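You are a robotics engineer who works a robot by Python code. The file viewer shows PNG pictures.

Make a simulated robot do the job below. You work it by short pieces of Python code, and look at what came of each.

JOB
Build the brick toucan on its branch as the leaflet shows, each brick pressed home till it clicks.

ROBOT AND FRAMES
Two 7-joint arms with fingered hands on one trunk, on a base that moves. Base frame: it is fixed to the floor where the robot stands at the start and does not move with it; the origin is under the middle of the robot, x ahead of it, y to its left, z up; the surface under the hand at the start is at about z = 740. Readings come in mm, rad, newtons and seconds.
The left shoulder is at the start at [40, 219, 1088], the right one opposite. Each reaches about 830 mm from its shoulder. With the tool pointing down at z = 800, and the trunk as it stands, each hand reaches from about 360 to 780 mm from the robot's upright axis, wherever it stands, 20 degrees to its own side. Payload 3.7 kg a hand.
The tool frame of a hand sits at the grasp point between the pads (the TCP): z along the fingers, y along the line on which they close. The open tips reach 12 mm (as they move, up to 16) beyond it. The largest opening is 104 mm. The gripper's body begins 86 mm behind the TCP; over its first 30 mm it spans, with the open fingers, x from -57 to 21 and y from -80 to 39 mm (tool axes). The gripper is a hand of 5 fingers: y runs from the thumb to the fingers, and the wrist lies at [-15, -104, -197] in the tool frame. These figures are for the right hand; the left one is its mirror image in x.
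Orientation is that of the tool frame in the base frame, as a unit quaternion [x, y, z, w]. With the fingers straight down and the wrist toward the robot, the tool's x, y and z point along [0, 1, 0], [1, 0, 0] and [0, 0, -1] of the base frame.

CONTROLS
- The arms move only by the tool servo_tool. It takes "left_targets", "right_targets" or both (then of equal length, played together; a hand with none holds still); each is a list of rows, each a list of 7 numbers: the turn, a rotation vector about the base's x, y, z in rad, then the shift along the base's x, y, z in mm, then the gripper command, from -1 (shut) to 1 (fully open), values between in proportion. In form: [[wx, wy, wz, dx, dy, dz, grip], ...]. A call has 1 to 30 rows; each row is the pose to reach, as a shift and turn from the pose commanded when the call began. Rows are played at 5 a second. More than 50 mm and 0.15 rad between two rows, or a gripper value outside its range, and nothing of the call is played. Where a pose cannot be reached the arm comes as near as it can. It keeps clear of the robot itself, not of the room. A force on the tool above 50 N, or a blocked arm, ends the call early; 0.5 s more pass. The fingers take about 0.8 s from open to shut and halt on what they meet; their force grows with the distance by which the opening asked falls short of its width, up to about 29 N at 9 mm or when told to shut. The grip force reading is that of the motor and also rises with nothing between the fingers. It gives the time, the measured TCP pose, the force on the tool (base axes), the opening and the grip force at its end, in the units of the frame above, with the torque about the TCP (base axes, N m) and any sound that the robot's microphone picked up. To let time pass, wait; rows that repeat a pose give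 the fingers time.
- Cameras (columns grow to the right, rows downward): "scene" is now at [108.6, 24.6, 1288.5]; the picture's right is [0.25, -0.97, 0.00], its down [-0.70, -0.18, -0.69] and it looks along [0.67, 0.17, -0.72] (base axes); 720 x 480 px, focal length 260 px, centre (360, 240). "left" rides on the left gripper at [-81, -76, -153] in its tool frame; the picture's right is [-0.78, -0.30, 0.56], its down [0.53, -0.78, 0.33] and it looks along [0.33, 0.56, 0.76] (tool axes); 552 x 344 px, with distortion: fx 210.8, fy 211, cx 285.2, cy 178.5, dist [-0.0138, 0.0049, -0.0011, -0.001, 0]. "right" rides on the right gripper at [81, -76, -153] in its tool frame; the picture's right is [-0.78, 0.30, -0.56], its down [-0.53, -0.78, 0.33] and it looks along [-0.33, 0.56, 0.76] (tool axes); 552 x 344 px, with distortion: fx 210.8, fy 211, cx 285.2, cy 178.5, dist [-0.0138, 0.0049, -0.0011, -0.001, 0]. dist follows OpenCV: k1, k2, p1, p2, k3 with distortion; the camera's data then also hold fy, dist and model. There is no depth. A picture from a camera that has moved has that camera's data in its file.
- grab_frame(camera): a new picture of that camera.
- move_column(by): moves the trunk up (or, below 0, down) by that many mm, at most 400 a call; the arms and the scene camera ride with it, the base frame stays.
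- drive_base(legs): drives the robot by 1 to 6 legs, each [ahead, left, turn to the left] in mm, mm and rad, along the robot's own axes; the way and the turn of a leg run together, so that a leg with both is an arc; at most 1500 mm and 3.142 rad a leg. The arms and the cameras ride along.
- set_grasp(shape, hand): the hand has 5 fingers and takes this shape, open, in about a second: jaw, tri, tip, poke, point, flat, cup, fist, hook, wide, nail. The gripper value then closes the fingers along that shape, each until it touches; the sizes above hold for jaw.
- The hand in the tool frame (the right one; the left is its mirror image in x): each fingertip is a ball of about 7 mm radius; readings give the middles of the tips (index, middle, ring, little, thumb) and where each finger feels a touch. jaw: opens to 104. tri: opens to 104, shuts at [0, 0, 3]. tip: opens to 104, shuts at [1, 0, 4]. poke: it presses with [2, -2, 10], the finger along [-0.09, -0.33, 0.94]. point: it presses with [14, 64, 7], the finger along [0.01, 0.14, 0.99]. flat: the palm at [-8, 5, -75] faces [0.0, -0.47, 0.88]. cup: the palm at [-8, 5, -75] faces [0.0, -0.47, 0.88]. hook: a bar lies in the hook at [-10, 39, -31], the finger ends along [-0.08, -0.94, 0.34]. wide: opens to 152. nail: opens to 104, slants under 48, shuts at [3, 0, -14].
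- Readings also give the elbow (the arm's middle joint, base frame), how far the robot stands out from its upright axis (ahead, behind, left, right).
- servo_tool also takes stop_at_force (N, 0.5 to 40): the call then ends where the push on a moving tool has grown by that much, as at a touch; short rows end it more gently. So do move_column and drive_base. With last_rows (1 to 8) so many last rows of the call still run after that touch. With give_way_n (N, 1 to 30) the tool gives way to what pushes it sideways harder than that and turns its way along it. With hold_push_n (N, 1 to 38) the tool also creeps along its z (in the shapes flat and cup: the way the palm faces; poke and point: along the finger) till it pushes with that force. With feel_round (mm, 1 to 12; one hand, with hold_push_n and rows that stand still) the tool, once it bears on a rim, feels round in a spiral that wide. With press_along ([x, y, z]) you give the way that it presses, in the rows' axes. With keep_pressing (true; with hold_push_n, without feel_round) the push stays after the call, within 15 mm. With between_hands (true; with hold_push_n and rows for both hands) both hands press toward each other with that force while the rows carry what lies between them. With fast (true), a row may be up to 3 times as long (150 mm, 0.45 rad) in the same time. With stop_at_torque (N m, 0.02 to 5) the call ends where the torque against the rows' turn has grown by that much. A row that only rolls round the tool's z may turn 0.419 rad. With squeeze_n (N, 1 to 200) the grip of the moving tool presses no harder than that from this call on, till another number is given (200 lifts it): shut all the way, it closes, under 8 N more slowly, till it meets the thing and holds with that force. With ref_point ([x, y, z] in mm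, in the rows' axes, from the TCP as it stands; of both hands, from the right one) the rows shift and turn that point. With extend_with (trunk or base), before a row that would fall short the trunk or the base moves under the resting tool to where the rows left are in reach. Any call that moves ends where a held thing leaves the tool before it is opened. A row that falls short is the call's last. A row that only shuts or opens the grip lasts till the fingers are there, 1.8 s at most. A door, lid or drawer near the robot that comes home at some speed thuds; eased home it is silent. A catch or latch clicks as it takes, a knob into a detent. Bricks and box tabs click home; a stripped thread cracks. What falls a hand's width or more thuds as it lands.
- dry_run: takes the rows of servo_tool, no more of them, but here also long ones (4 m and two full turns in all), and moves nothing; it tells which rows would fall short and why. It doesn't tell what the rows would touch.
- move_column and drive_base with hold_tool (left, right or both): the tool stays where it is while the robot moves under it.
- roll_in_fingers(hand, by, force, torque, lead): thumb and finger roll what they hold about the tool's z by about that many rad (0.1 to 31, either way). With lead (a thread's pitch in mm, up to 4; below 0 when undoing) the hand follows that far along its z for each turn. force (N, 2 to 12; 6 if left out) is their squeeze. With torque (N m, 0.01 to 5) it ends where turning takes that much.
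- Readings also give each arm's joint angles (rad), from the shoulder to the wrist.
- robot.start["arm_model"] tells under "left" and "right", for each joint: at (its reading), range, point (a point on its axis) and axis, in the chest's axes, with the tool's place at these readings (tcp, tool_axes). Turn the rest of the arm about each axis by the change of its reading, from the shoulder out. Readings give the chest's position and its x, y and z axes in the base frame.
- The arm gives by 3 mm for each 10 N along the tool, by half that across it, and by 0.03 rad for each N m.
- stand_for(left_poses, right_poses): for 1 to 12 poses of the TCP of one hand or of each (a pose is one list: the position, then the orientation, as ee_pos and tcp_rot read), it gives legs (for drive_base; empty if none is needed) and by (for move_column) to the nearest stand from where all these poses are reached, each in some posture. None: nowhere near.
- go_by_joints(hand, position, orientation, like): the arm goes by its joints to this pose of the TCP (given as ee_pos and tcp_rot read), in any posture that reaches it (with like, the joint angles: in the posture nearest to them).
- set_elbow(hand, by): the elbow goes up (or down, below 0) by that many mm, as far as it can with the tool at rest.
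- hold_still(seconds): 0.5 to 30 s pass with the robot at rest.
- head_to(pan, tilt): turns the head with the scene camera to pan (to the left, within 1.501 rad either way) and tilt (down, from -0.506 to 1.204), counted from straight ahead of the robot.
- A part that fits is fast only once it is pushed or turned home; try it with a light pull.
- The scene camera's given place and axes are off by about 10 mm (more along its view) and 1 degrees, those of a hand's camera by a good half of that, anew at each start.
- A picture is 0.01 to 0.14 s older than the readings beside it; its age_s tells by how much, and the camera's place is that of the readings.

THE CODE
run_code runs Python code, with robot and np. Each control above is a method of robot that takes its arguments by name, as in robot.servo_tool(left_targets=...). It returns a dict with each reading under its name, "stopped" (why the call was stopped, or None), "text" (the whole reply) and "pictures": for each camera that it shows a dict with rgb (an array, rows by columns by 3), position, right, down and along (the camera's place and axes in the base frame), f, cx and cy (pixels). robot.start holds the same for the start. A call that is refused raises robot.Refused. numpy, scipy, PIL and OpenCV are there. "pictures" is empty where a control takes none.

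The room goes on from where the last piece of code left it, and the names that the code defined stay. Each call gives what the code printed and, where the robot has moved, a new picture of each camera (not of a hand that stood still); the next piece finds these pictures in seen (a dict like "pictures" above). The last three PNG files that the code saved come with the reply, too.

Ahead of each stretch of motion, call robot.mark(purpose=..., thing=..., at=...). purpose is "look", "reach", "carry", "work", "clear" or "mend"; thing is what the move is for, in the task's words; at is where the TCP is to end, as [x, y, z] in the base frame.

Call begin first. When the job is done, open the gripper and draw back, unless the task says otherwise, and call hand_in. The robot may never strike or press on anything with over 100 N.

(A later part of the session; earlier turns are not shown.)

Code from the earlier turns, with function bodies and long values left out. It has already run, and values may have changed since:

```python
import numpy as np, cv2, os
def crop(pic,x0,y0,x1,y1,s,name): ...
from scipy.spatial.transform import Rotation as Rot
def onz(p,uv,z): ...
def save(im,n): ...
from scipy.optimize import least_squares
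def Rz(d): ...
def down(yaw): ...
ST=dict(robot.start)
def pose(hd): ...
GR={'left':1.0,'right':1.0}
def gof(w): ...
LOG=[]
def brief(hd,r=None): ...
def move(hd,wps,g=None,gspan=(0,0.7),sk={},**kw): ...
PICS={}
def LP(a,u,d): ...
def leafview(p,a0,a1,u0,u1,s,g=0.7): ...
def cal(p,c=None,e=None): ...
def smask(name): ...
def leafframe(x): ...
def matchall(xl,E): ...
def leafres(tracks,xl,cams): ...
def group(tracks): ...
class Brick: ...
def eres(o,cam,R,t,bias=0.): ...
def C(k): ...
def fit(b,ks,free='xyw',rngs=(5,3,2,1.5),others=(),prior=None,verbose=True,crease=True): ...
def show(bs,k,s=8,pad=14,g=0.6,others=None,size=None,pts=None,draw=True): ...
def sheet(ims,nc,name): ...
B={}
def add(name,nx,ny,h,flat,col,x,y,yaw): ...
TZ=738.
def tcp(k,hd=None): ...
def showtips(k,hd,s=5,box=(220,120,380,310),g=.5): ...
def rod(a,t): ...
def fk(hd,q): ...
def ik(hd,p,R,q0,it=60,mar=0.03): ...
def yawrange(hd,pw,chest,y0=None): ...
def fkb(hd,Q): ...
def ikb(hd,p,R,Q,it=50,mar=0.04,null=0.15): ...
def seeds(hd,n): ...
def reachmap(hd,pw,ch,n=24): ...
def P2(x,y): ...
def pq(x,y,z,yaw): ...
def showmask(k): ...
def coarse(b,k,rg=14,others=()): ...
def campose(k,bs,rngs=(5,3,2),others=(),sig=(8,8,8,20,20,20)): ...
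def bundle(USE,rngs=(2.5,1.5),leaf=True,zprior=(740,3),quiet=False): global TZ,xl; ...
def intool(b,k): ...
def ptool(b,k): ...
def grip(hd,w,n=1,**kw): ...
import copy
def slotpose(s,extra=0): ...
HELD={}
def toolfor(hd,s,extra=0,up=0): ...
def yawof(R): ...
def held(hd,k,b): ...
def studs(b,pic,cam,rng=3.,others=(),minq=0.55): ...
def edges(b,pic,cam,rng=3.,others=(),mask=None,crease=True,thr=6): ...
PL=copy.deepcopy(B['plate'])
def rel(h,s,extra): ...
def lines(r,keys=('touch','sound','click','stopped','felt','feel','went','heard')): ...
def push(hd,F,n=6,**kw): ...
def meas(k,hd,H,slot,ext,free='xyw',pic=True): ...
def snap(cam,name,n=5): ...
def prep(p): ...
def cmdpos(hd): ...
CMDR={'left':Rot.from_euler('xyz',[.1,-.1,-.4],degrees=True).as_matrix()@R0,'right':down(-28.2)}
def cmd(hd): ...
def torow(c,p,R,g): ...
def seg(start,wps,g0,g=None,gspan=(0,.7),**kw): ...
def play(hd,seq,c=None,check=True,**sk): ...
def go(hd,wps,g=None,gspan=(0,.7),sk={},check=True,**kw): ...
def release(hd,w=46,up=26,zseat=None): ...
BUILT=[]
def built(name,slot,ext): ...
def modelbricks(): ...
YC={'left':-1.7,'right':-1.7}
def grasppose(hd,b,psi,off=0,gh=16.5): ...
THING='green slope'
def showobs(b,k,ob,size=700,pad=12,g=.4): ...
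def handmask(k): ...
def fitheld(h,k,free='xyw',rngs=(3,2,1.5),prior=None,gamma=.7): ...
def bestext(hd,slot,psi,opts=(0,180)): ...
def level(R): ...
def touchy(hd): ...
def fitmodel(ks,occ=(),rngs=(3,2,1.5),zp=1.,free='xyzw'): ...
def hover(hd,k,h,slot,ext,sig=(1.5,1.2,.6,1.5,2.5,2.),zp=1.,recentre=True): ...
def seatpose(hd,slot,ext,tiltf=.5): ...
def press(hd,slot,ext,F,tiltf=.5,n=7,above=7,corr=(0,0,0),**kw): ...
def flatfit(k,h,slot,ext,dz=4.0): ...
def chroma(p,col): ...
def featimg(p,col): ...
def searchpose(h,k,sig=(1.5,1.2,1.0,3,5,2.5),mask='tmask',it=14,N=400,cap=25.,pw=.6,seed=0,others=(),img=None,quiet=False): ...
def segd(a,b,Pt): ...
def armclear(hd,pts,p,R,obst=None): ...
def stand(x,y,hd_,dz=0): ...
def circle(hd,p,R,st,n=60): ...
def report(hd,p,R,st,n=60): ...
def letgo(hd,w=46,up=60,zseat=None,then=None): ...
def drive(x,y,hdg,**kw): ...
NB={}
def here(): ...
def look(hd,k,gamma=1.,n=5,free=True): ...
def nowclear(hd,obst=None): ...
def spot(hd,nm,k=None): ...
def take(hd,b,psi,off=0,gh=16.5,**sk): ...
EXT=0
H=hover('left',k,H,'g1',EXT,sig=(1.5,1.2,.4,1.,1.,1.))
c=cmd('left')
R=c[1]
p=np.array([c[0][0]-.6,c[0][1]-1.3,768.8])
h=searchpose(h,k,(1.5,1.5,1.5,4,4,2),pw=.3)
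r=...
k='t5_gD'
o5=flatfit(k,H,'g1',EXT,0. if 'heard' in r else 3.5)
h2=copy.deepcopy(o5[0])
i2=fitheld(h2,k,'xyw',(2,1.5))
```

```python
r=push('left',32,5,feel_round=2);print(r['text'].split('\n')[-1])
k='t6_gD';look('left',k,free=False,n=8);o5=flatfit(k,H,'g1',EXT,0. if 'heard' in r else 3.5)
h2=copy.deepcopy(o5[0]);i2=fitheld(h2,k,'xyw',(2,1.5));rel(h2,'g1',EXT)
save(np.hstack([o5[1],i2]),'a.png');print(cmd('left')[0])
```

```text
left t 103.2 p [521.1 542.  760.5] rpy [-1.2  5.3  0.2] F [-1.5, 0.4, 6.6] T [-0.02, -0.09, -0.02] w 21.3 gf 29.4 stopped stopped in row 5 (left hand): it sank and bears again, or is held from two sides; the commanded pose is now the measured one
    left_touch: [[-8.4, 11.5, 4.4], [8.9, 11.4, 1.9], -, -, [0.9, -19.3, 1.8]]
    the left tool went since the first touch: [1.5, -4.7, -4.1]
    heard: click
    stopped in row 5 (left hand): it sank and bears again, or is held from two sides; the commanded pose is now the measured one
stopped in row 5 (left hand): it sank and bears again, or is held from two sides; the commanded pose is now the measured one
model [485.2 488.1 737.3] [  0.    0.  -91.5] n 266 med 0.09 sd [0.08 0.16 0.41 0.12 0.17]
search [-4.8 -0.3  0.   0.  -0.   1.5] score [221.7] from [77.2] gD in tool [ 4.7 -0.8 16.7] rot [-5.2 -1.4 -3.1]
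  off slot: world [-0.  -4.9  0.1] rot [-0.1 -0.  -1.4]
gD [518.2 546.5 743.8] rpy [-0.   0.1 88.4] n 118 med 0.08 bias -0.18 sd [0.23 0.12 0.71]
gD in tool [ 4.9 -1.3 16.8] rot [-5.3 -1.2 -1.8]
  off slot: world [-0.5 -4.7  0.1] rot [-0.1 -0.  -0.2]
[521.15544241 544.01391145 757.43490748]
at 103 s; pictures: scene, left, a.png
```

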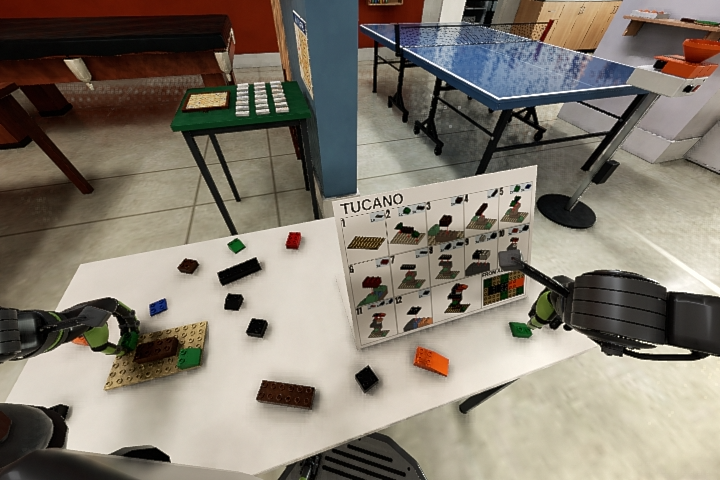

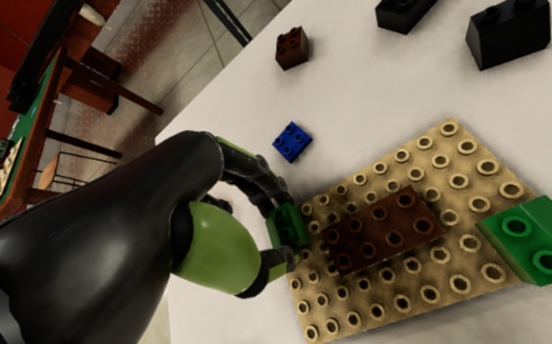

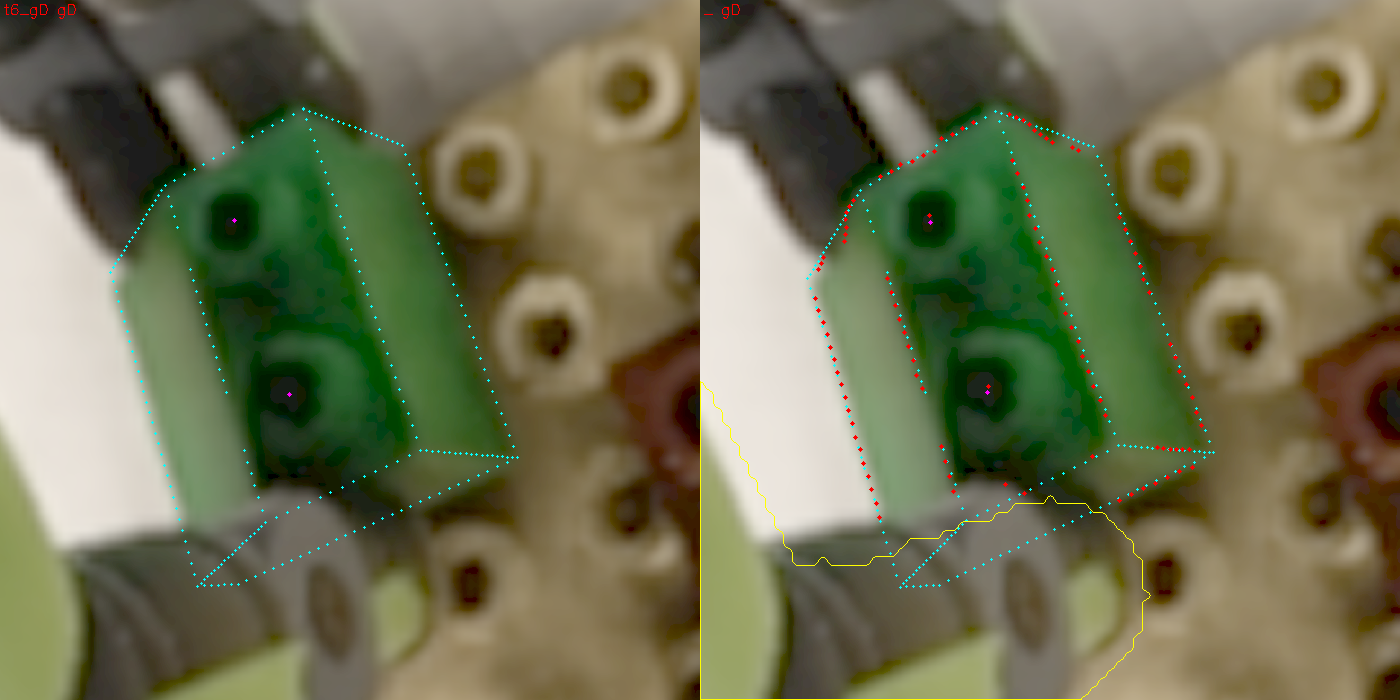

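```python
built('gD','g1',0)
PL.t[1]-=4.5;fitmodel('t6_gD',rngs=(5,3,2,1.5),zp=2,free='xyzuvw')
snap('scene','s7');save(np.hstack([show([PL]+modelbricks(),'t6_gD',size=800,pad=4),show([PL]+modelbricks(),'s7',size=800,pad=4,draw=False)]),'a.png')
print(LOG[-1]['text'])
```

```text
model [484.3 482.2 739.9] [ -0.9   0.1 -90.8] n 594 med 0.07 sd [0.04 0.03 0.1  0.09 0.12 0.03 0.08]
clock: 103.2
left_ee_pos: [521.1, 542.0, 760.5]
left_tcp_rot: [0.705, 0.708, -0.04, -0.025]
left_force: [-1.5, 0.4, 6.6]
left_mean force: [0.0, 0.59, 8.86]
left_ft_torque: [-0.02, -0.09, -0.02]
left_width: 21.3
left_finger_force: 29.4
left_shape: tri
left_fingertips: [[-8.8, 16.1, 2.6], [8.9, 15.4, 2.1], [24.8, -4.4, -66.3], [36.7, -5.8, -71.2], [2.0, -24.0, 2.6]]
left_touch: [[-8.4, 11.5, 4.4], [8.9, 11.4, 1.9], -, -, [0.9, -19.3, 1.8]]
left_joint angles: [0.812, 2.126, -1.682, 2.225, 0.499, -0.424, 1.475]
left_elbow: [272.4, 666.3, 1188.1]
right_ee_pos: [314.9, -202.5, 845.3]
right_tcp_rot: [0.963, 0.27, -0.002, -0.001]
right_force: [0.8, -0.6, 0.3]
right_mean force: [0.06, -0.05, 0.02]
right_ft_torque: [0.03, 0.03, 0.02]
right_width: 4.8
right_finger_force: 0.0
right_shape: jaw
right_fingertips: [[5.3, 9.7, 3.8], [-11.7, 10.1, 4.0], [-28.4, 10.8, 0.5], [-43.3, 12.0, -11.9], [-0.3, -11.7, 3.3]]
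right_joint angles: [1.778, 0.962, -1.986, 2.358, -2.269, 1.543, -1.178]
right_elbow: [45.9, -320.3, 1120.2]
left joints allow a turn about the tool's z of: [6.283, -2.094]
the left tool went since the first touch: [1.5, -4.7, -4.1]
trunk travel left (down, up): [-323.0, 148.0]
robot x, y, heading: [83.1, 199.2, -0.532]
stands out: [447.0, 389.0, 587.0, 539.0]
chest position: [81.3, 201.4, 1085.9]
chest axes: [[0.8628, -0.5056, 0.0007], [0.5056, 0.8628, -0.0001], [-0.0006, 0.0004, 1.0]]
head pan, tilt: [0.25, 0.806]
heard: click
stopped in row 5 (left hand): it sank and bears again, or is held from two sides; the commanded pose is now the measured one
at 103 s; pictures: a.png
```

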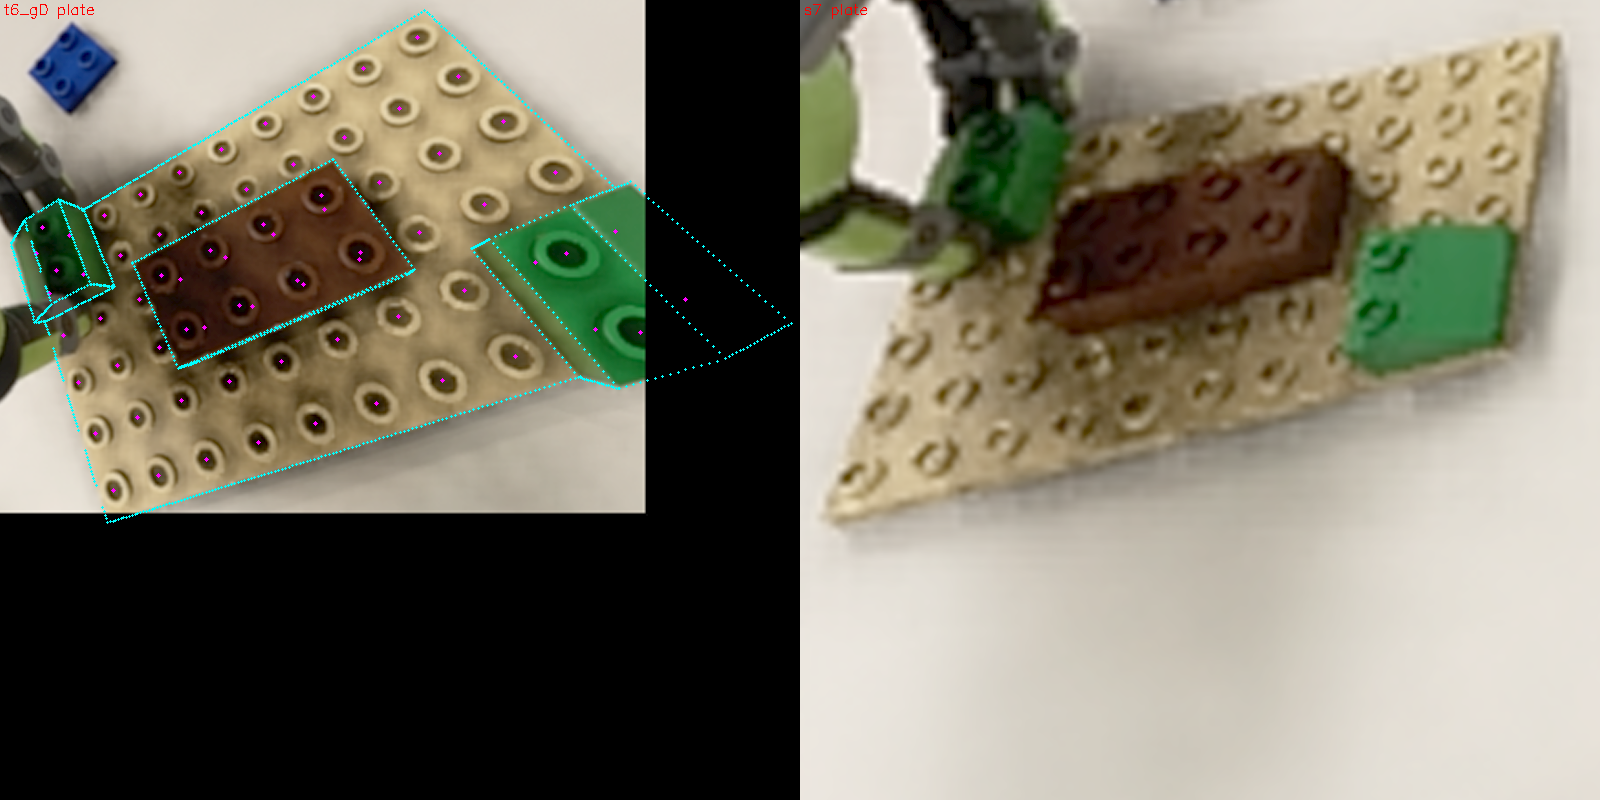

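```python
PLnow=copy.deepcopy(PL);BUILT.pop()
def analyse(k,nm,slot,ext,dz,t0,yaw0):
    PL.set(t0[0],t0[1],TZ,yaw0);h=copy.deepcopy(B[nm]);Rw,tw=slotpose(slot,ext);h.R=Rw;h.t=tw+[0,0,dz]
    global fitmodel
    R_,t_=PL.R.copy(),PL.t.copy();x=np.zeros(7)
    def ps(x): return Rot.from_rotvec(np.radians(x[3:6])).as_matrix()@R_,t_+x[:3]
    for rg in(4,2.5,1.5):
        bs=[PL]+modelbricks();obs=[];PICS[k]['occ']=[]
        for b in bs:
            o=edges(b,PICS[k],C(k),rg,bs+[h])
            if o is not None and len(o['X']): obs.append(dict(o,X=(o['X']@b.R.T+b.t-PL.t)@PL.R))
        r=least_squares(lambda x:np.r_[np.concatenate([eres(o,C(k),*ps(x),x[-1]) for o in obs])/.5,x/[10,10,5,2,2,5,.3]],x,loss='cauchy');x=r.x;PL.R,PL.t=ps(x)
    Rw,tw=slotpose(slot,ext);h.R=Rw;h.t=tw+PL.R@[0,0,dz];searchpose(h,k,(2,2,.02,.02,.02,2),pw=.2,quiet=True);a=h.t-tw-PL.R@[0,0,dz]
    p=PICS[k];PICS['_']=dict(p,mask=p['tmask'],gamma=.8,occ=[]);PICS['_'].pop('sm2',None);fit(h,['_'],'xyw',(2,1.5),prior=dict(w=3),verbose=False)
    tp,TR=tcp(k)
    print(k,'plate',PL.t.round(1),Rot.from_matrix(PL.R).as_euler('xyz',degrees=True).round(2),'off',a[:2].round(2),(h.t-tw-PL.R@[0,0,dz])[:2].round(2),'yaw',Rot.from_matrix(h.R@Rw.T).as_euler('xyz',degrees=True)[2].round(1),'tcp over seat',((tp-tw)@PL.R).round(1))
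for k,dz in(('o_gD',10.4),('t_gD',4),('t2_gD',4),('t3_gD',7),('t4_gD',4),('t5_gD',4)): analyse(k,'gD','g1',0,dz,(484.5,488),-91.7)
analyse('t6_gD','gD','g1',0,0,(484.3,482.2),-90.8)
BUILT.pop()
for k,dz in(('t_gB',4),('t2_gB',4),('t4_gB',5),('t5_gB',0)): analyse(k,'gB','g2',0,dz,(484.5,486.3),-91.6)
built('gB','g2',0);built('gD','g1',0);PL.set(*PLnow.t[:2],TZ,PLnow.yaw)
```

```text
o_gD plate [485.1 488.6 741.4] [ 5.000e-02  1.400e-01 -9.176e+01] off [ 0.53 -0.29] [-0.18 -0.15] yaw -0.1 tcp over seat [ 2.3  1.2 26.1]
t_gD plate [483.9 488.4 740.7] [ 2.500e-01  5.000e-02 -9.169e+01] off [0.36 0.97] [0.36 1.04] yaw 1.0 tcp over seat [ 3.   3.  19.5]
t2_gD plate [484.9 487.1 740.3] [ 2.000e-01  7.000e-02 -9.177e+01] off [0.76 1.1 ] [0.46 1.15] yaw 0.3 tcp over seat [ 0.2  1.8 17.5]
t3_gD plate [484.9 486.1 738.7] [ 2.900e-01  1.000e-02 -9.191e+01] off [-0.19 -0.9 ] [-0.08 -0.79] yaw -0.9 tcp over seat [ 0.9  0.2 23.7]
t4_gD plate [484.1 487.5 739.7] [ 2.300e-01  8.000e-02 -9.167e+01] off [-0.98 -0.72] [-0.92 -0.66] yaw -0.4 tcp over seat [ 3.6  1.9 20.4]
t5_gD plate [485.2 488.4 738.6] [ 2.200e-01  9.000e-02 -9.171e+01] off [-0.99 -0.91] [-1.41 -0.85] yaw -0.5 tcp over seat [ 2.6  0.5 18.9]
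t6_gD plate [484.3 482.2 740. ] [ -0.82   0.15 -90.81] off [ 0.47 -0.47] [ 0.13 -0.44] yaw -0.4 tcp over seat [ 3.7  3.7 14.4]
t_gB plate [484.2 486.3 740.4] [ 5.000e-02 -4.000e-02 -9.164e+01] off [1.12 0.19] [ 0.4  -0.61] yaw -3.5 tcp over seat [-4.3  3.  20.4]
t2_gB plate [485.5 487.  740.2] [ 1.000e-01  3.000e-02 -9.163e+01] off [1.18 0.47] [ 0.1  -0.77] yaw -5.0 tcp over seat [-3.8  3.6 21. ]
t4_gB plate [484.  485.6 738.3] [ -0.29  -0.46 -91.82] off [-0.43  0.06] [-1.13 -0.4 ] yaw -1.6 tcp over seat [-5.5  3.  23.6]
t5_gB plate [485.7 486.8 739.1] [  0.44  -0.56 -91.7 ] off [0.72 0.05] [0.17 0.  ] yaw -0.6 tcp over seat [-5.3  1.4 15.9]
at 103 s; pictures: none, as the robot has not moved
```

```python
CMDR['left']=pose('left')[1]
def leave(hd,nxt,psi,off=0,gh=16.5,w=46,up=50,zseat=None,w2=46,via=None,over=32,thing=None):
    global THING
    c,seq,s0=release(hd,w,zseat=zseat);b=B[nxt];gp,R=grasppose(hd,b,psi,off,gh)
    robot.mark(purpose='clear',thing=THING,at=(s0[0]+[0,0,up]).tolist())
    r=play(hd,seq,c)
    if r is None or r['stopped']: return r
    THING=thing;robot.mark(purpose='reach',thing=THING,at=gp.tolist())
    wps=[(s0[0]+[0,0,up],level(s0[1]))]+(via or [])+[(gp+[0,0,over+30],R),(gp+[0,0,over],R)]
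    return go(hd,wps,g=gof(w2),gspan=(.3,.8),vmax=38,acc=12,blend=18)
b=B['br22'];print(b.yaw)
r=leave('left','br22',b.yaw-90,zseat=762.,thing='brown 2x2 brick')
bb=spot('left','br22');snap('scene','s8')
```

```text
62.881348318826056
left t 105.1 p [519.7 543.9 762.1] rpy [-1.2  5.6  0.4] F [0.8, 0.6, -0.2] T [0.02, 0.0, -0.01] w 46.7 gf 0.2 stopped None
left t 108.5 p [699.2 460.8 791.2] rpy [  0.   -0.2 -26.9] F [-0.5, -0.7, -0.5] T [0.04, 0.02, -0.02] w 46.7 gf 0.1 stopped None
read-cmd [1.2 0.6 1.4] [-0.04 -0.16  0.21]
br22 [693.3 459.5 741.2] rpy [ 0.   0.  63.3] n 148 med 0.1 bias -0.56 sd [0.08 0.08 0.42]
    was [696.1 460.7 741.2] 62.9
at 109 s; pictures: scene, left, a.png
```

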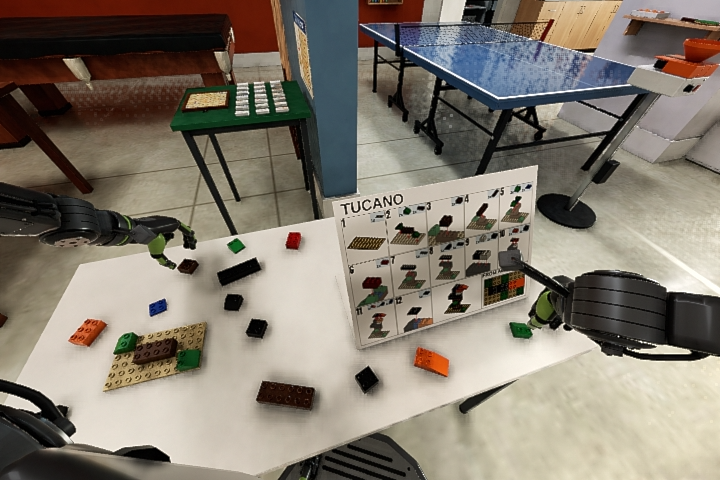

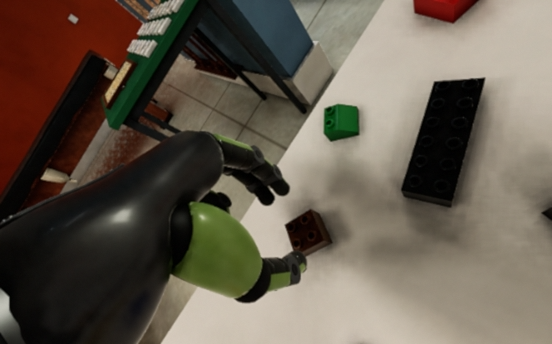

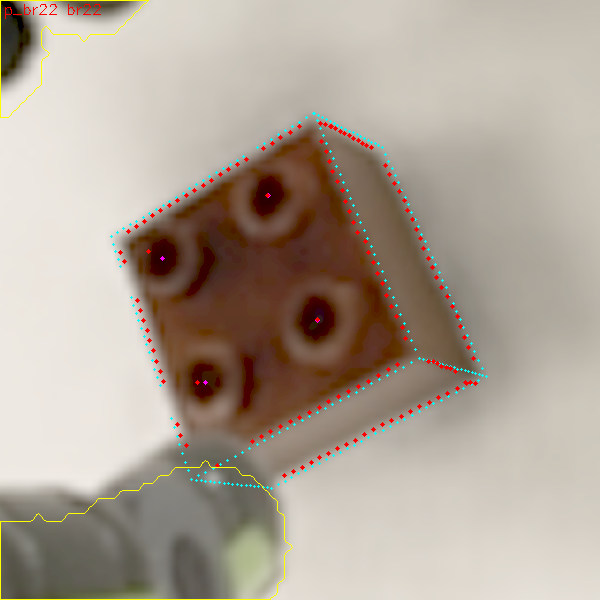

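```python
H=take('left',bb,bb.yaw-90,0,16.5)
def emu(hd,st,wps,start=None):
    # dry run of world poses as if the robot stood at st=(x,y,heading), from the arm's present posture
    x0,y0,h0=ST['robot x, y, heading'];M=Rz(np.degrees(h0)-st[2]);c=cmd(hd)
    W=[(M@(np.array(p,float)-[st[0],st[1],0])+[x0,y0,0],M@down(y)) for p,y in wps]
    d=robot.dry_run(**{hd+'_targets':[torow(c,p,R,GR[hd]) for p,R in W]});t=d['text'].split('\n')[0]
    return 'ok' if 'every row' in t else t[t.find(':')+2:][:230]
for st in[(83,199,-30.5),(0,330,0),(-30,330,0),(0,380,0),(0,330,-15)]:
    print(st)
    print('  L centre 0  ',emu('left',st,[((484,482,800),0)]))
    print('  L centre -90',emu('left',st,[((484,482,800),-90)]))
    print('  L br26      ',emu('left',st,[((484,482,830),0),((340,250,800),-22),((340,250,757),-22),((484,482,830),-90)]))
    print('  R gA -110   ',emu('right',st,[((332,-235,800),-110),((332,-235,757),-110)]))
    print('  R gA 69     ',emu('right',st,[((332,-235,830),0),((332,-235,800),69),((332,-235,757),69)]))
    print('  R g3 90     ',emu('right',st,[((400,200,880),0),((516,482,860),90),((516,482,820),90)]))
    print('  R centre 0  ',emu('right',st,[((400,200,950),0),((484,460,930),0)]))
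```

```text
left t 110.5 p [694.9 458.5 758.6] rpy [ -0.    0.2 -26.4] F [-0.2, 0.0, -0.9] T [-0.01, 0.04, 0.01] w 46.7 gf 0.2 stopped None
read-cmd [-0.   0.3  0.8] [0.04 0.16 0.34]
br22 [693.3 459.4 741.2] rpy [ 0.  0. 63.] n 134 med 0.08 bias -0.89 sd [0.1  0.08 0.47]
br22 in tool [ 0.4 -2.  16.6] rot [-0.1 -0.  -0.4]
left t 111.8 p [695.  458.4 758.9] rpy [  0.    0.  -26.4] F [0.2, 0.4, 0.5] T [0.01, -0.03, 0.0] w 28.2 gf 29.2 stopped None
    left_touch: [[-9.3, 14.6, 3.7], [7.6, 15.0, 4.0], -, -, [-0.8, -16.6, 3.1]]
(83, 199, -30.5)
  L centre 0   row 1 (row 1: joint 4 at its end (1 is at the shoulder); short by 15.0 mm and 0.035 rad; the last pose is in reach with the trunk moved by 50.0 mm; with extend_with the robot looks for a place from which the rows are in reach)
  L centre -90 ok
  L br26       row 1, 2, 3, 4 (row 1: joint 4 at its end (1 is at the shoulder); short by 26.0 mm and 0.052 rad; another posture of the arm reaches the last pose; with extend_with the robot looks for a place from which the rows are in reach)
  R gA -110    ok
  R gA 69      row 2, 3 (row 2: joint 7 at its end (1 is at the shoulder); short by 25.0 mm and 1.03 rad; another posture of the arm reaches the last pose; with extend_with the robot looks for a place from which the rows are in reach)
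  R g3 90      row 2, 3 (row 2: joint 2 at its end (1 is at the shoulder); short by 151.0 mm and 0.768 rad; no clear posture reaches the last pose from here; it does with the base 0.0 mm ahead and 200.0 to the left; with extend_with the robot lo
  R centre 0   row 2 (row 2: joint 2 at its end (1 is at the shoulder); short by 186.0 mm and 0.0 rad; no clear posture reaches the last pose from here; it does with the base 0.0 mm ahead and 200.0 to the left and the trunk moved by -300.0; with
(0, 330, 0)
  L centre 0   ok
  L centre -90 ok
  L br26       ok
  R gA -110    ok
  R gA 69      row 1, 2, 3 (row 1: joint 7 at its end (1 is at the shoulder); short by 44.0 mm and 0.07 rad; another posture of the arm reaches the last pose; with extend_with the robot looks for a place from which the rows are in reach)
  R g3 90      row 2, 3 (row 2: joint 7 at its end (1 is at the shoulder); short by 81.0 mm and 0.419 rad; another posture of the arm reaches the last pose; with extend_with the robot looks for a place from which the rows are in reach)
  R centre 0   ok
(-30, 330, 0)
  L centre 0   ok
  L centre -90 ok
  L br26       ok
  R gA -110    ok
  R gA 69      row 1, 2, 3 (row 1: joint 7 at its end (1 is at the shoulder); short by 39.0 mm and 0.052 rad; another posture of the arm reaches the last pose; with extend_with the robot looks for a place from which the rows are in reach)
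  R g3 90      row 2, 3 (row 2: joint 7 at its end (1 is at the shoulder); short by 95.0 mm and 0.489 rad; another posture of the arm reaches the last pose; with extend_with the robot looks for a place from which the rows are in reach)
  R centre 0   ok
(0, 380, 0)
  L centre 0   ok
  L centre -90 ok
  L br26       ok
  R gA -110    ok
  R gA 69      row 1, 2, 3 (row 1: joint 7 at its end (1 is at the shoulder); short by 80.0 mm and 0.105 rad; another posture of the arm reaches the last pose; with extend_with the robot looks for a place from which the rows are in reach)
  R g3 90      row 2, 3 (row 2: joint 7 at its end (1 is at the shoulder); short by 88.0 mm and 0.454 rad; another posture of the arm reaches the last pose; with extend_with the robot looks for a place from which the rows are in reach)
  R centre 0   ok
(0, 330, -15)
  L centre 0   ok
  L centre -90 ok
  L br26       ok
  R gA -110    ok
  R gA 69      row 1, 2, 3 (row 1: joint 7 at its end (1 is at the shoulder); short by 24.0 mm and 0.07 rad; another posture of the arm reaches the last pose; with extend_with the robot looks for a place from which the rows are in reach)
  R g3 90      row 2, 3 (row 2: joint 7 at its end (1 is at the shoulder); short by 107.0 mm and 0.559 rad; no clear posture reaches the last pose from here; it does with the base 100.0 mm ahead and 0.0 to the left; it does with the tool turned 
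  R centre 0   ok
at 112 s; pictures: scene, left
```

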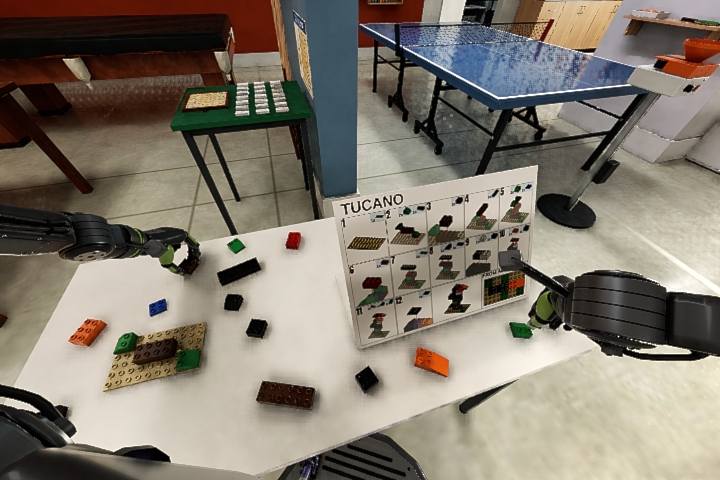

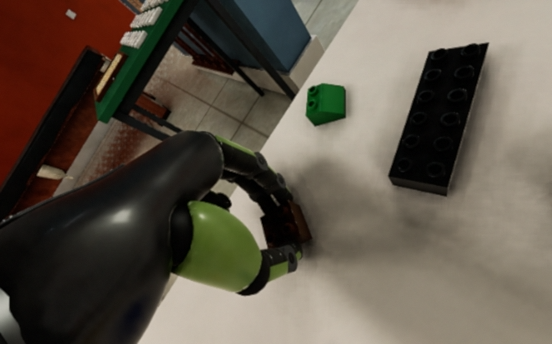

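```python
def sols(hd,p,y,st,n=120):
    ch,Rb=stand(*st);Q,ok,pts=ikb(hd,Rb.T@(np.array(p,float)-ch),Rb.T@down(y),seeds(hd,n),null=0.0,it=60);sg=1 if hd=='left' else -1
    ok&=(pts[:,3,1]*sg>100);Q=Q[ok];W=pts[ok]@Rb.T+ch
    for br in(1,-1):
        m=Q[:,5]*br>0
        for z in(900,1000,1100,1200):
            if m.any():
                i=np.where(m)[0][abs(W[m,3,2]-z).argmin()]
                if abs(W[i,3,2]-z)<50: print('    ',W[i,3].round(),Q[i].round(2))
for p,y in(((332,-235,757),69),((332,-235,757),-110),((516,482,820),90),((484,460,930),0),((333,-308,757),45),((333,-308,757),-45),((322,-25,757),-35),((322,-25,757),145)):
    print(p,y);sols('right',p,y,(0,330,0))
```

```text
(332, -235, 757) 69
     [  97. -141.  901.] [ 0.21  0.88  0.54  1.12 -1.9   1.97  1.44]
     [  56. -197. 1004.] [-0.04  1.31 -0.    1.12 -1.15  1.49  1.42]
     [  91. -204. 1098.] [-0.99  1.7   0.34  1.12 -0.48  1.21  1.15]
     [ 201. -156. 1158.] [-1.06  2.18 -0.45  1.12  0.55  1.23  0.59]
     [  83. -155.  916.] [ 0.14  0.95  0.45  1.12  1.39 -1.88 -1.68]
     [  56. -198. 1008.] [-0.04  1.32 -0.03  1.12  2.02 -1.48 -1.73]
     [  94. -204. 1103.] [-0.95  1.72  0.27  1.12  2.7  -1.2  -2.02]
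     [ 179. -169. 1156.] [-1.    2.1  -0.35  1.12 -2.78 -1.18 -2.45]
(332, -235, 757) -110
     [277. 141. 879.] [ 0.82 -0.16  1.19  1.77  1.94  1.32 -2.58]
     [  71. -195. 1002.] [ 0.15  1.31 -0.36  1.77 -2.39  1.81 -0.96]
     [ 110. -201. 1102.] [ 2.    1.39 -2.52  1.77 -2.08  1.51 -0.72]
     [ 324.   24. 1201.] [ 2.    0.23  2.52  1.77 -0.74  0.26 -0.96]
     [289. 149. 896.] [ 0.9  -0.18  1.27  1.77 -1.25 -1.25  0.53]
     [  72. -196. 1004.] [ 0.16  1.31 -0.38  1.77  0.76 -1.81  2.19]
     [ 110. -201. 1102.] [ 2.01  1.38 -2.53  1.77  1.07 -1.5   2.42]
     [ 323.   22. 1202.] [ 2.01  0.24  2.53  1.77  2.36 -0.27  2.2 ]
(516, 482, 820) 90
     [292. 229. 936.] [ 0.96 -0.36 -0.4   0.92 -2.47  1.54  2.22]
     [340. 155. 997.] [ 1.25 -0.09 -1.21  0.92 -1.65  1.16  2.43]
     [ 354.  153. 1082.] [ 1.57 -0.08 -1.87  0.92 -0.91  0.84  2.31]
     [ 336.  203. 1151.] [ 1.83 -0.27 -2.53  0.92  0.11  0.7   1.85]
     [292. 229. 936.] [ 0.96 -0.36 -0.4   0.92  0.68 -1.54 -0.92]
     [ 342.  154. 1002.] [ 1.27 -0.08 -1.25  0.92  1.53 -1.14 -0.71]
     [ 347.  177. 1128.] [ 1.74 -0.17 -2.26  0.92  2.8  -0.71 -1.07]
(484, 460, 930) 0
     [ 344.  173. 1024.] [ 1.34 -0.14 -1.19  1.47 -2.54  1.84 -1.85]
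     [ 354.  155. 1089.] [ 1.57 -0.08 -1.44  1.47 -2.24  1.66 -1.67]
     [331. 190. 991.] [ 1.22 -0.2  -1.05  1.47  0.42 -1.91  1.16]
     [ 351.  153. 1132.] [ 1.71 -0.08 -1.6   1.47  1.07 -1.53  1.56]
(333, -308, 757) 45
     [ 150. -128.  908.] [ 0.5   0.79  0.94  0.89 -2.5   1.97  1.42]
     [ 260. -103. 1001.] [1.21 0.67 1.76 0.89 2.26 1.9  0.8 ]
     [  95. -204. 1096.] [-1.08  1.72  0.27  0.89 -0.21  1.13  1.24]
     [ 137. -135.  909.] [ 0.43  0.83  0.86  0.89  0.78 -1.93 -1.67]
     [ 259. -103.  999.] [ 1.2   0.67  1.75  0.89 -0.86 -1.9  -2.34]
     [  84. -206. 1083.] [ 1.85  1.48 -2.53  0.89  2.77 -1.15 -1.83]
(333, -308, 757) -45
     [ -21. -141.  902.] [ 2.75  2.27 -2.47  1.7  -2.49  1.21 -2.64]
     [ -35. -188. 1003.] [ 2.28  1.97 -2.43  1.7  -2.33  0.94 -2.3 ]
     [  -3. -206. 1100.] [ 1.21  1.77 -1.73  1.7  -2.27  0.65 -1.95]
     [ 101. -182. 1200.] [ 2.76  1.12  2.46  1.7  -2.71  0.29 -0.99]
     [286.  41. 899.] [ 0.91  0.15  1.5   1.7  -0.41 -1.42 -0.95]
     [ -33. -192. 1018.] [-0.96  1.21  0.75  1.7   0.83 -0.9   0.89]
     [  -5. -206. 1096.] [ 1.28  1.78 -1.79  1.7   0.87 -0.67  1.18]
     [ 108. -179. 1203.] [ 2.73  1.1   2.47  1.7   0.37 -0.28  2.25]
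(322, -25, 757) -35
     [  12. -176.  950.] [-0.34  1.12 -0.09  2.45 -2.82  1.52 -1.73]
     [  40. -197. 1003.] [-0.23  1.33 -0.29  2.45 -2.78  1.44 -1.52]
     [ 107. -201. 1101.] [-1.11  1.76  0.42  2.45 -2.75  1.29 -1.13]
     [  -7. -147.  905.] [-0.36  0.94  0.01  2.45  0.27 -1.57  1.22]
     [  39. -197. 1001.] [-0.24  1.32 -0.28  2.45  0.36 -1.45  1.61]
     [  97. -204. 1088.] [ 1.86  1.43 -2.53  2.45  0.39 -1.31  1.96]
     [ 215. -129. 1205.] [-0.89  2.3  -0.05  2.45  0.31 -1.08  2.61]
(322, -25, 757) 145
     [ 136. -159.  946.] [ 0.5   1.04 -0.55  1.67 -1.46  1.97  1.1 ]
     [ 332.  203. 1008.] [ 1.31 -0.36  1.67  1.67  1.4   1.88 -0.76]
     [ 184. -173. 1103.] [ 1.77  1.14 -2.28  1.67 -0.96  1.4   0.89]
     [ 254.  -99. 1197.] [-1.02  2.42  0.09  1.67 -0.39  1.08  0.47]
     [ 136. -159.  946.] [ 0.5   1.04 -0.55  1.67  1.68 -1.97 -2.04]
     [ 333.  203. 1008.] [ 1.31 -0.36  1.67  1.67 -1.74 -1.88  2.38]
     [ 185. -173. 1105.] [ 1.78  1.14 -2.3   1.67  2.19 -1.39 -2.25]
     [ 343.   96. 1183.] [ 1.92  0.    2.53  1.67 -2.43 -1.22  2.74]
at 112 s; pictures: none, as the robot has not moved
```

```python
EXT=bestext('left','br22',-90,(0,90,180,270));p,R=toolfor('left','br22',EXT,11);R=level(R);print(EXT,p,yawof(R))
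robot.mark(purpose='carry',thing=THING,at=toolfor('left','br22',EXT)[0].tolist())
c=cmd('left')
r=go('left',[(c[0]+[0,0,45],c[1]),(np.array([650,466,812.]),down(-88))],vmax=38,acc=12,blend=18)
look('left','l_back',n=8);crop(PICS['l_back'],150,0,330,120,8,'a.png')
```

```text
90 [483.82296909 480.53519716 794.44453519] [  0.     0.   -90.82]
left t 114.9 p [649.1 466.6 812.1] rpy [  0.1  -0.2 -87.8] F [0.9, 0.4, -0.4] T [-0.02, -0.01, -0.01] w 22.0 gf 29.2 stopped None
    left_touch: [[-9.1, 14.7, 4.1], [7.0, 15.0, 3.8], -, -, [-0.2, -16.3, 3.8]]
read-cmd [-1.1  0.5  0.1] [-0.23 -0.12  0.18]
at 115 s; pictures: scene, left, a.png
```

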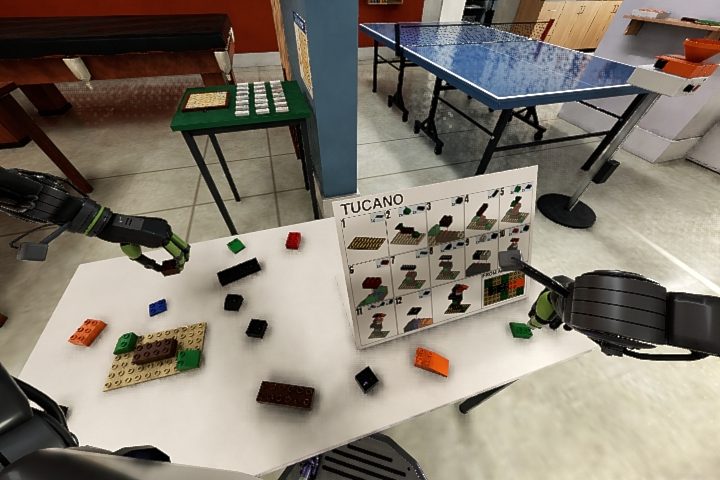

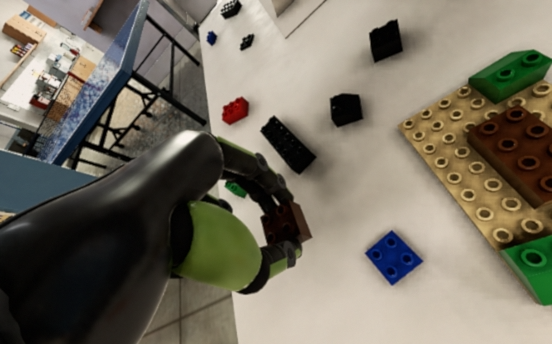

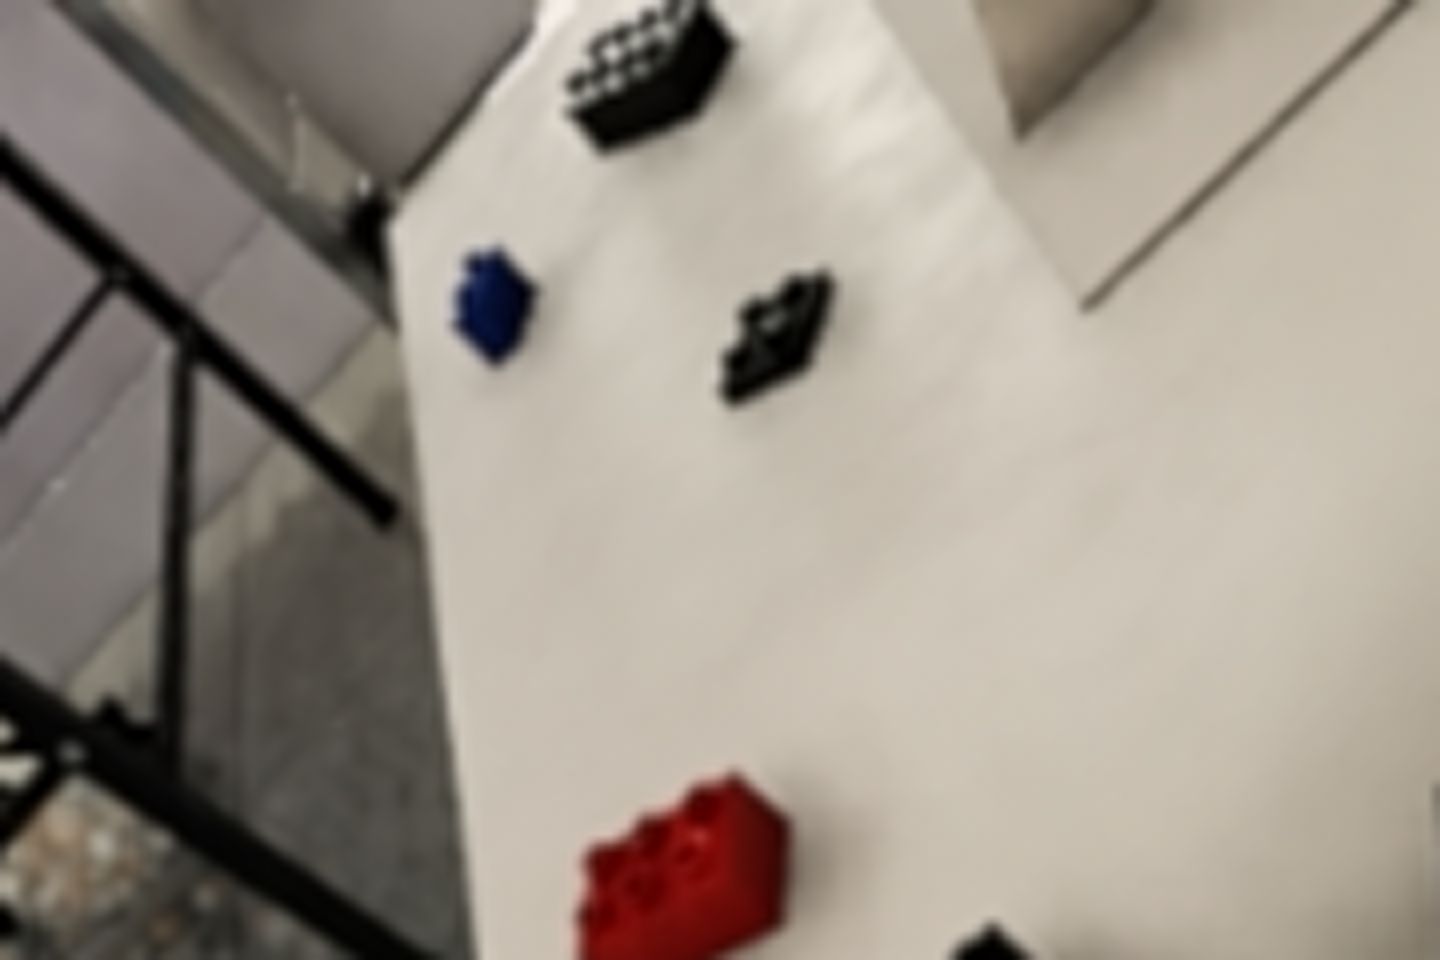

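```python
k='l_back';add('k24',4,2,1,None,'k',0,0,0);best=None
for y in range(0,180,15):
    b=copy.deepcopy(B['k24']);b.set(*onz(C(k),(231,9),TZ+11)[:2],TZ,y);ob=fit(b,[k],rngs=(3,2,1.5),verbose=False)
    sc_=sum((o['w']*np.exp(-eres(o,C(kk),b.R,b.t,-.4)**2/.3)).sum() for kk,o in ob.items())
    if best is None or sc_>best[0]: best=(sc_,b)
B['k24']=best[1];print('k24',B['k24'].t,B['k24'].yaw)
for nm in('blue12','kp','bluep','ksA','k22L'):
    b=copy.deepcopy(B[nm]);fit(b,[k]+(['p_gD'] if nm=='kp' else []));print('   was',B[nm].t.round(1),round(B[nm].yaw,1));NB[nm]=b
sheet([show([B['k24']],k,size=400,pad=6),show([NB['blue12']],k,size=400,pad=6),show([NB['kp']],k,size=400,pad=6)],3,'b.png')
for nm in('kp','bluep'): B[nm].set(*NB[nm].t,NB[nm].yaw)
def fitmodel(k,occ=(),rngs=(3,2,1.5),zp=2.,tilt=.5,quiet=False):
    R_,t_=Rz(PL.yaw),np.r_[PL.t[:2],TZ];x=np.zeros(7);cam=C(k)
    def ps(x): return Rot.from_rotvec(np.radians(x[3:6])).as_matrix()@R_,t_+x[:3]
    PL.R,PL.t=ps(x);PICS[k]['occ']=[]
    for rg in rngs:
        bs=[PL]+modelbricks();obs=[]
        for b in bs:
            o=edges(b,PICS[k],cam,rg,bs+list(occ))
            if o is not None and len(o['X']): obs.append(dict(o,X=(o['X']@b.R.T+b.t-PL.t)@PL.R))
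        r=least_squares(lambda x:np.r_[np.concatenate([eres(o,cam,*ps(x),x[-1]) for o in obs])/.5,x/[10,10,zp,tilt,tilt,5,.3]],x,loss='cauchy',f_scale=max(1,rg/2));x=r.x;PL.R,PL.t=ps(x)
    if not quiet: print('model',PL.t.round(1),Rot.from_matrix(PL.R).as_euler('xyz',degrees=True).round(2).tolist(),'n',len(r.fun),'med',round(np.median(abs(r.fun))*.5,2),'sd',np.sqrt(np.diag(np.linalg.pinv(r.jac.T@r.jac))).round(2))
    return obs
fitmodel('l_back',rngs=(5,3,2,1.5))
def carry(hd,slot,ext,via,up=10,**kw):
    PL.set(PL.t[0],PL.t[1],TZ,PL.yaw);p,R=toolfor(hd,slot,ext,up);R=level(R)
    robot.mark(purpose='carry',thing=THING,at=(p-[0,0,up]).tolist())
    c=cmd(hd);seq=seg(c,list(via)+[(p+[0,0,kw.pop('top',30)],R),(p,R)],GR[hd],**dict(dict(vmax=38,acc=11,blend=16),**kw))
    return play(hd,seq+[seq[-1]],c)
def hover(hd,k,h,slot,ext,sig=(1.5,1.,.4,.7,.7,.8),recentre=True):
    Rt,tt=HELD[hd]
    if recentre: HELD[hd]=(Rt,np.array([tt[0],YC[hd],tt[2]]))
    h=searchpose(held(hd,k,h),k,sig);h2=copy.deepcopy(h);i2=fitheld(h2,k,'xyw',(2,1.5),prior=dict(x=1,y=1,w=1),gamma=.8)
    h.t=(h.t+h2.t)/2;h.R=Rot.from_matrix([h.R,h2.R]).mean().as_matrix();HELD[hd]=intool(h,k)
    fitmodel(k,[h]);rel(h,slot,ext)
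    save(np.hstack([i2,show([PL,h]+modelbricks(),k,size=700,pad=6)]),'a.png');return h
r=carry('left','br22',EXT,[])
k='o_br22';look('left',k);H=hover('left',k,H,'br22',EXT)
```

```text
k24 [ 654.93984    -190.1196735   741.20724614] 130.22109061520723
blue12 [ 738.3 -150.6  741.2] rpy [ 0.   0.  22.5] n 94 med 0.1 bias -0.8 sd [0.52 1.5  2.41]
   was [ 740.3 -158.2  741.2] 45.9
kp [649.4  10.2 741.2] rpy [  0.    0.  145.8] n 172 med 0.28 bias -0.39 sd [0.09 0.07 0.36]
   was [647.3  10.1 741.2] 145.2
bluep [595.3 511.2 741.2] rpy [ 0.   0.  15.6] n 150 med 0.08 bias -0.57 sd [0.05 0.05 0.24]
   was [592.7 510.  741.2] 16.0
ksA [559.6 350.2 741.2] rpy [  0.    0.  159.6] n 123 med 0.06 bias -0.57 sd [0.08 0.13 0.45]
   was [558.2 348.7 741.2] 159.5
k22L [482.7 300.  741.2] rpy [  0.    0.  -23.9] n 95 med 0.05 bias -0.58 sd [0.1  0.18 0.39]
   was [481.1 297.8 741.2] -23.9
model [483.7 485.1 740.3] [0.19, -0.09, -91.47] n 560 med 0.06 sd [0.08 0.08 0.21 0.13 0.12 0.04 0.06]
left t 117.2 p [482.4 483.8 793.3] rpy [ -0.2  -0.1 -91.3] F [-0.4, 0.8, 0.2] T [0.0, 0.0, 0.03] w 22.0 gf 28.9 stopped None
    left_touch: [[-9.8, 15.1, 4.0], [8.1, 14.9, 3.6], -, -, [0.0, -16.4, 3.0]]
read-cmd [-1.2  0.4  0.3] [-0.11  0.23  0.21]
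search [ 1.3 -0.9  0.3  0.6 -0.2 -0.3] score [166.8] from [123.6] br22 in tool [ 1.6 -2.7 17. ] rot [0.6 0.2 0.3]
br22 [485.1 486.1 776. ] rpy [ 0.6  0.3 -1.4] n 86 med 0.12 bias -0.64 sd [0.11 0.16 0.48]
br22 in tool [ 1.5 -2.7 17. ] rot [0.6 0.2 0. ]
model [484.2 485.  739.7] [-0.18, 0.07, -91.46] n 642 med 0.06 sd [0.11 0.06 0.16 0.15 0.25 0.06 0.07]
  off slot: world [ 0.9  1.  10.7] rot [0.5 0.1 0.2]
at 117 s; pictures: scene, left, b.png, a.png
```

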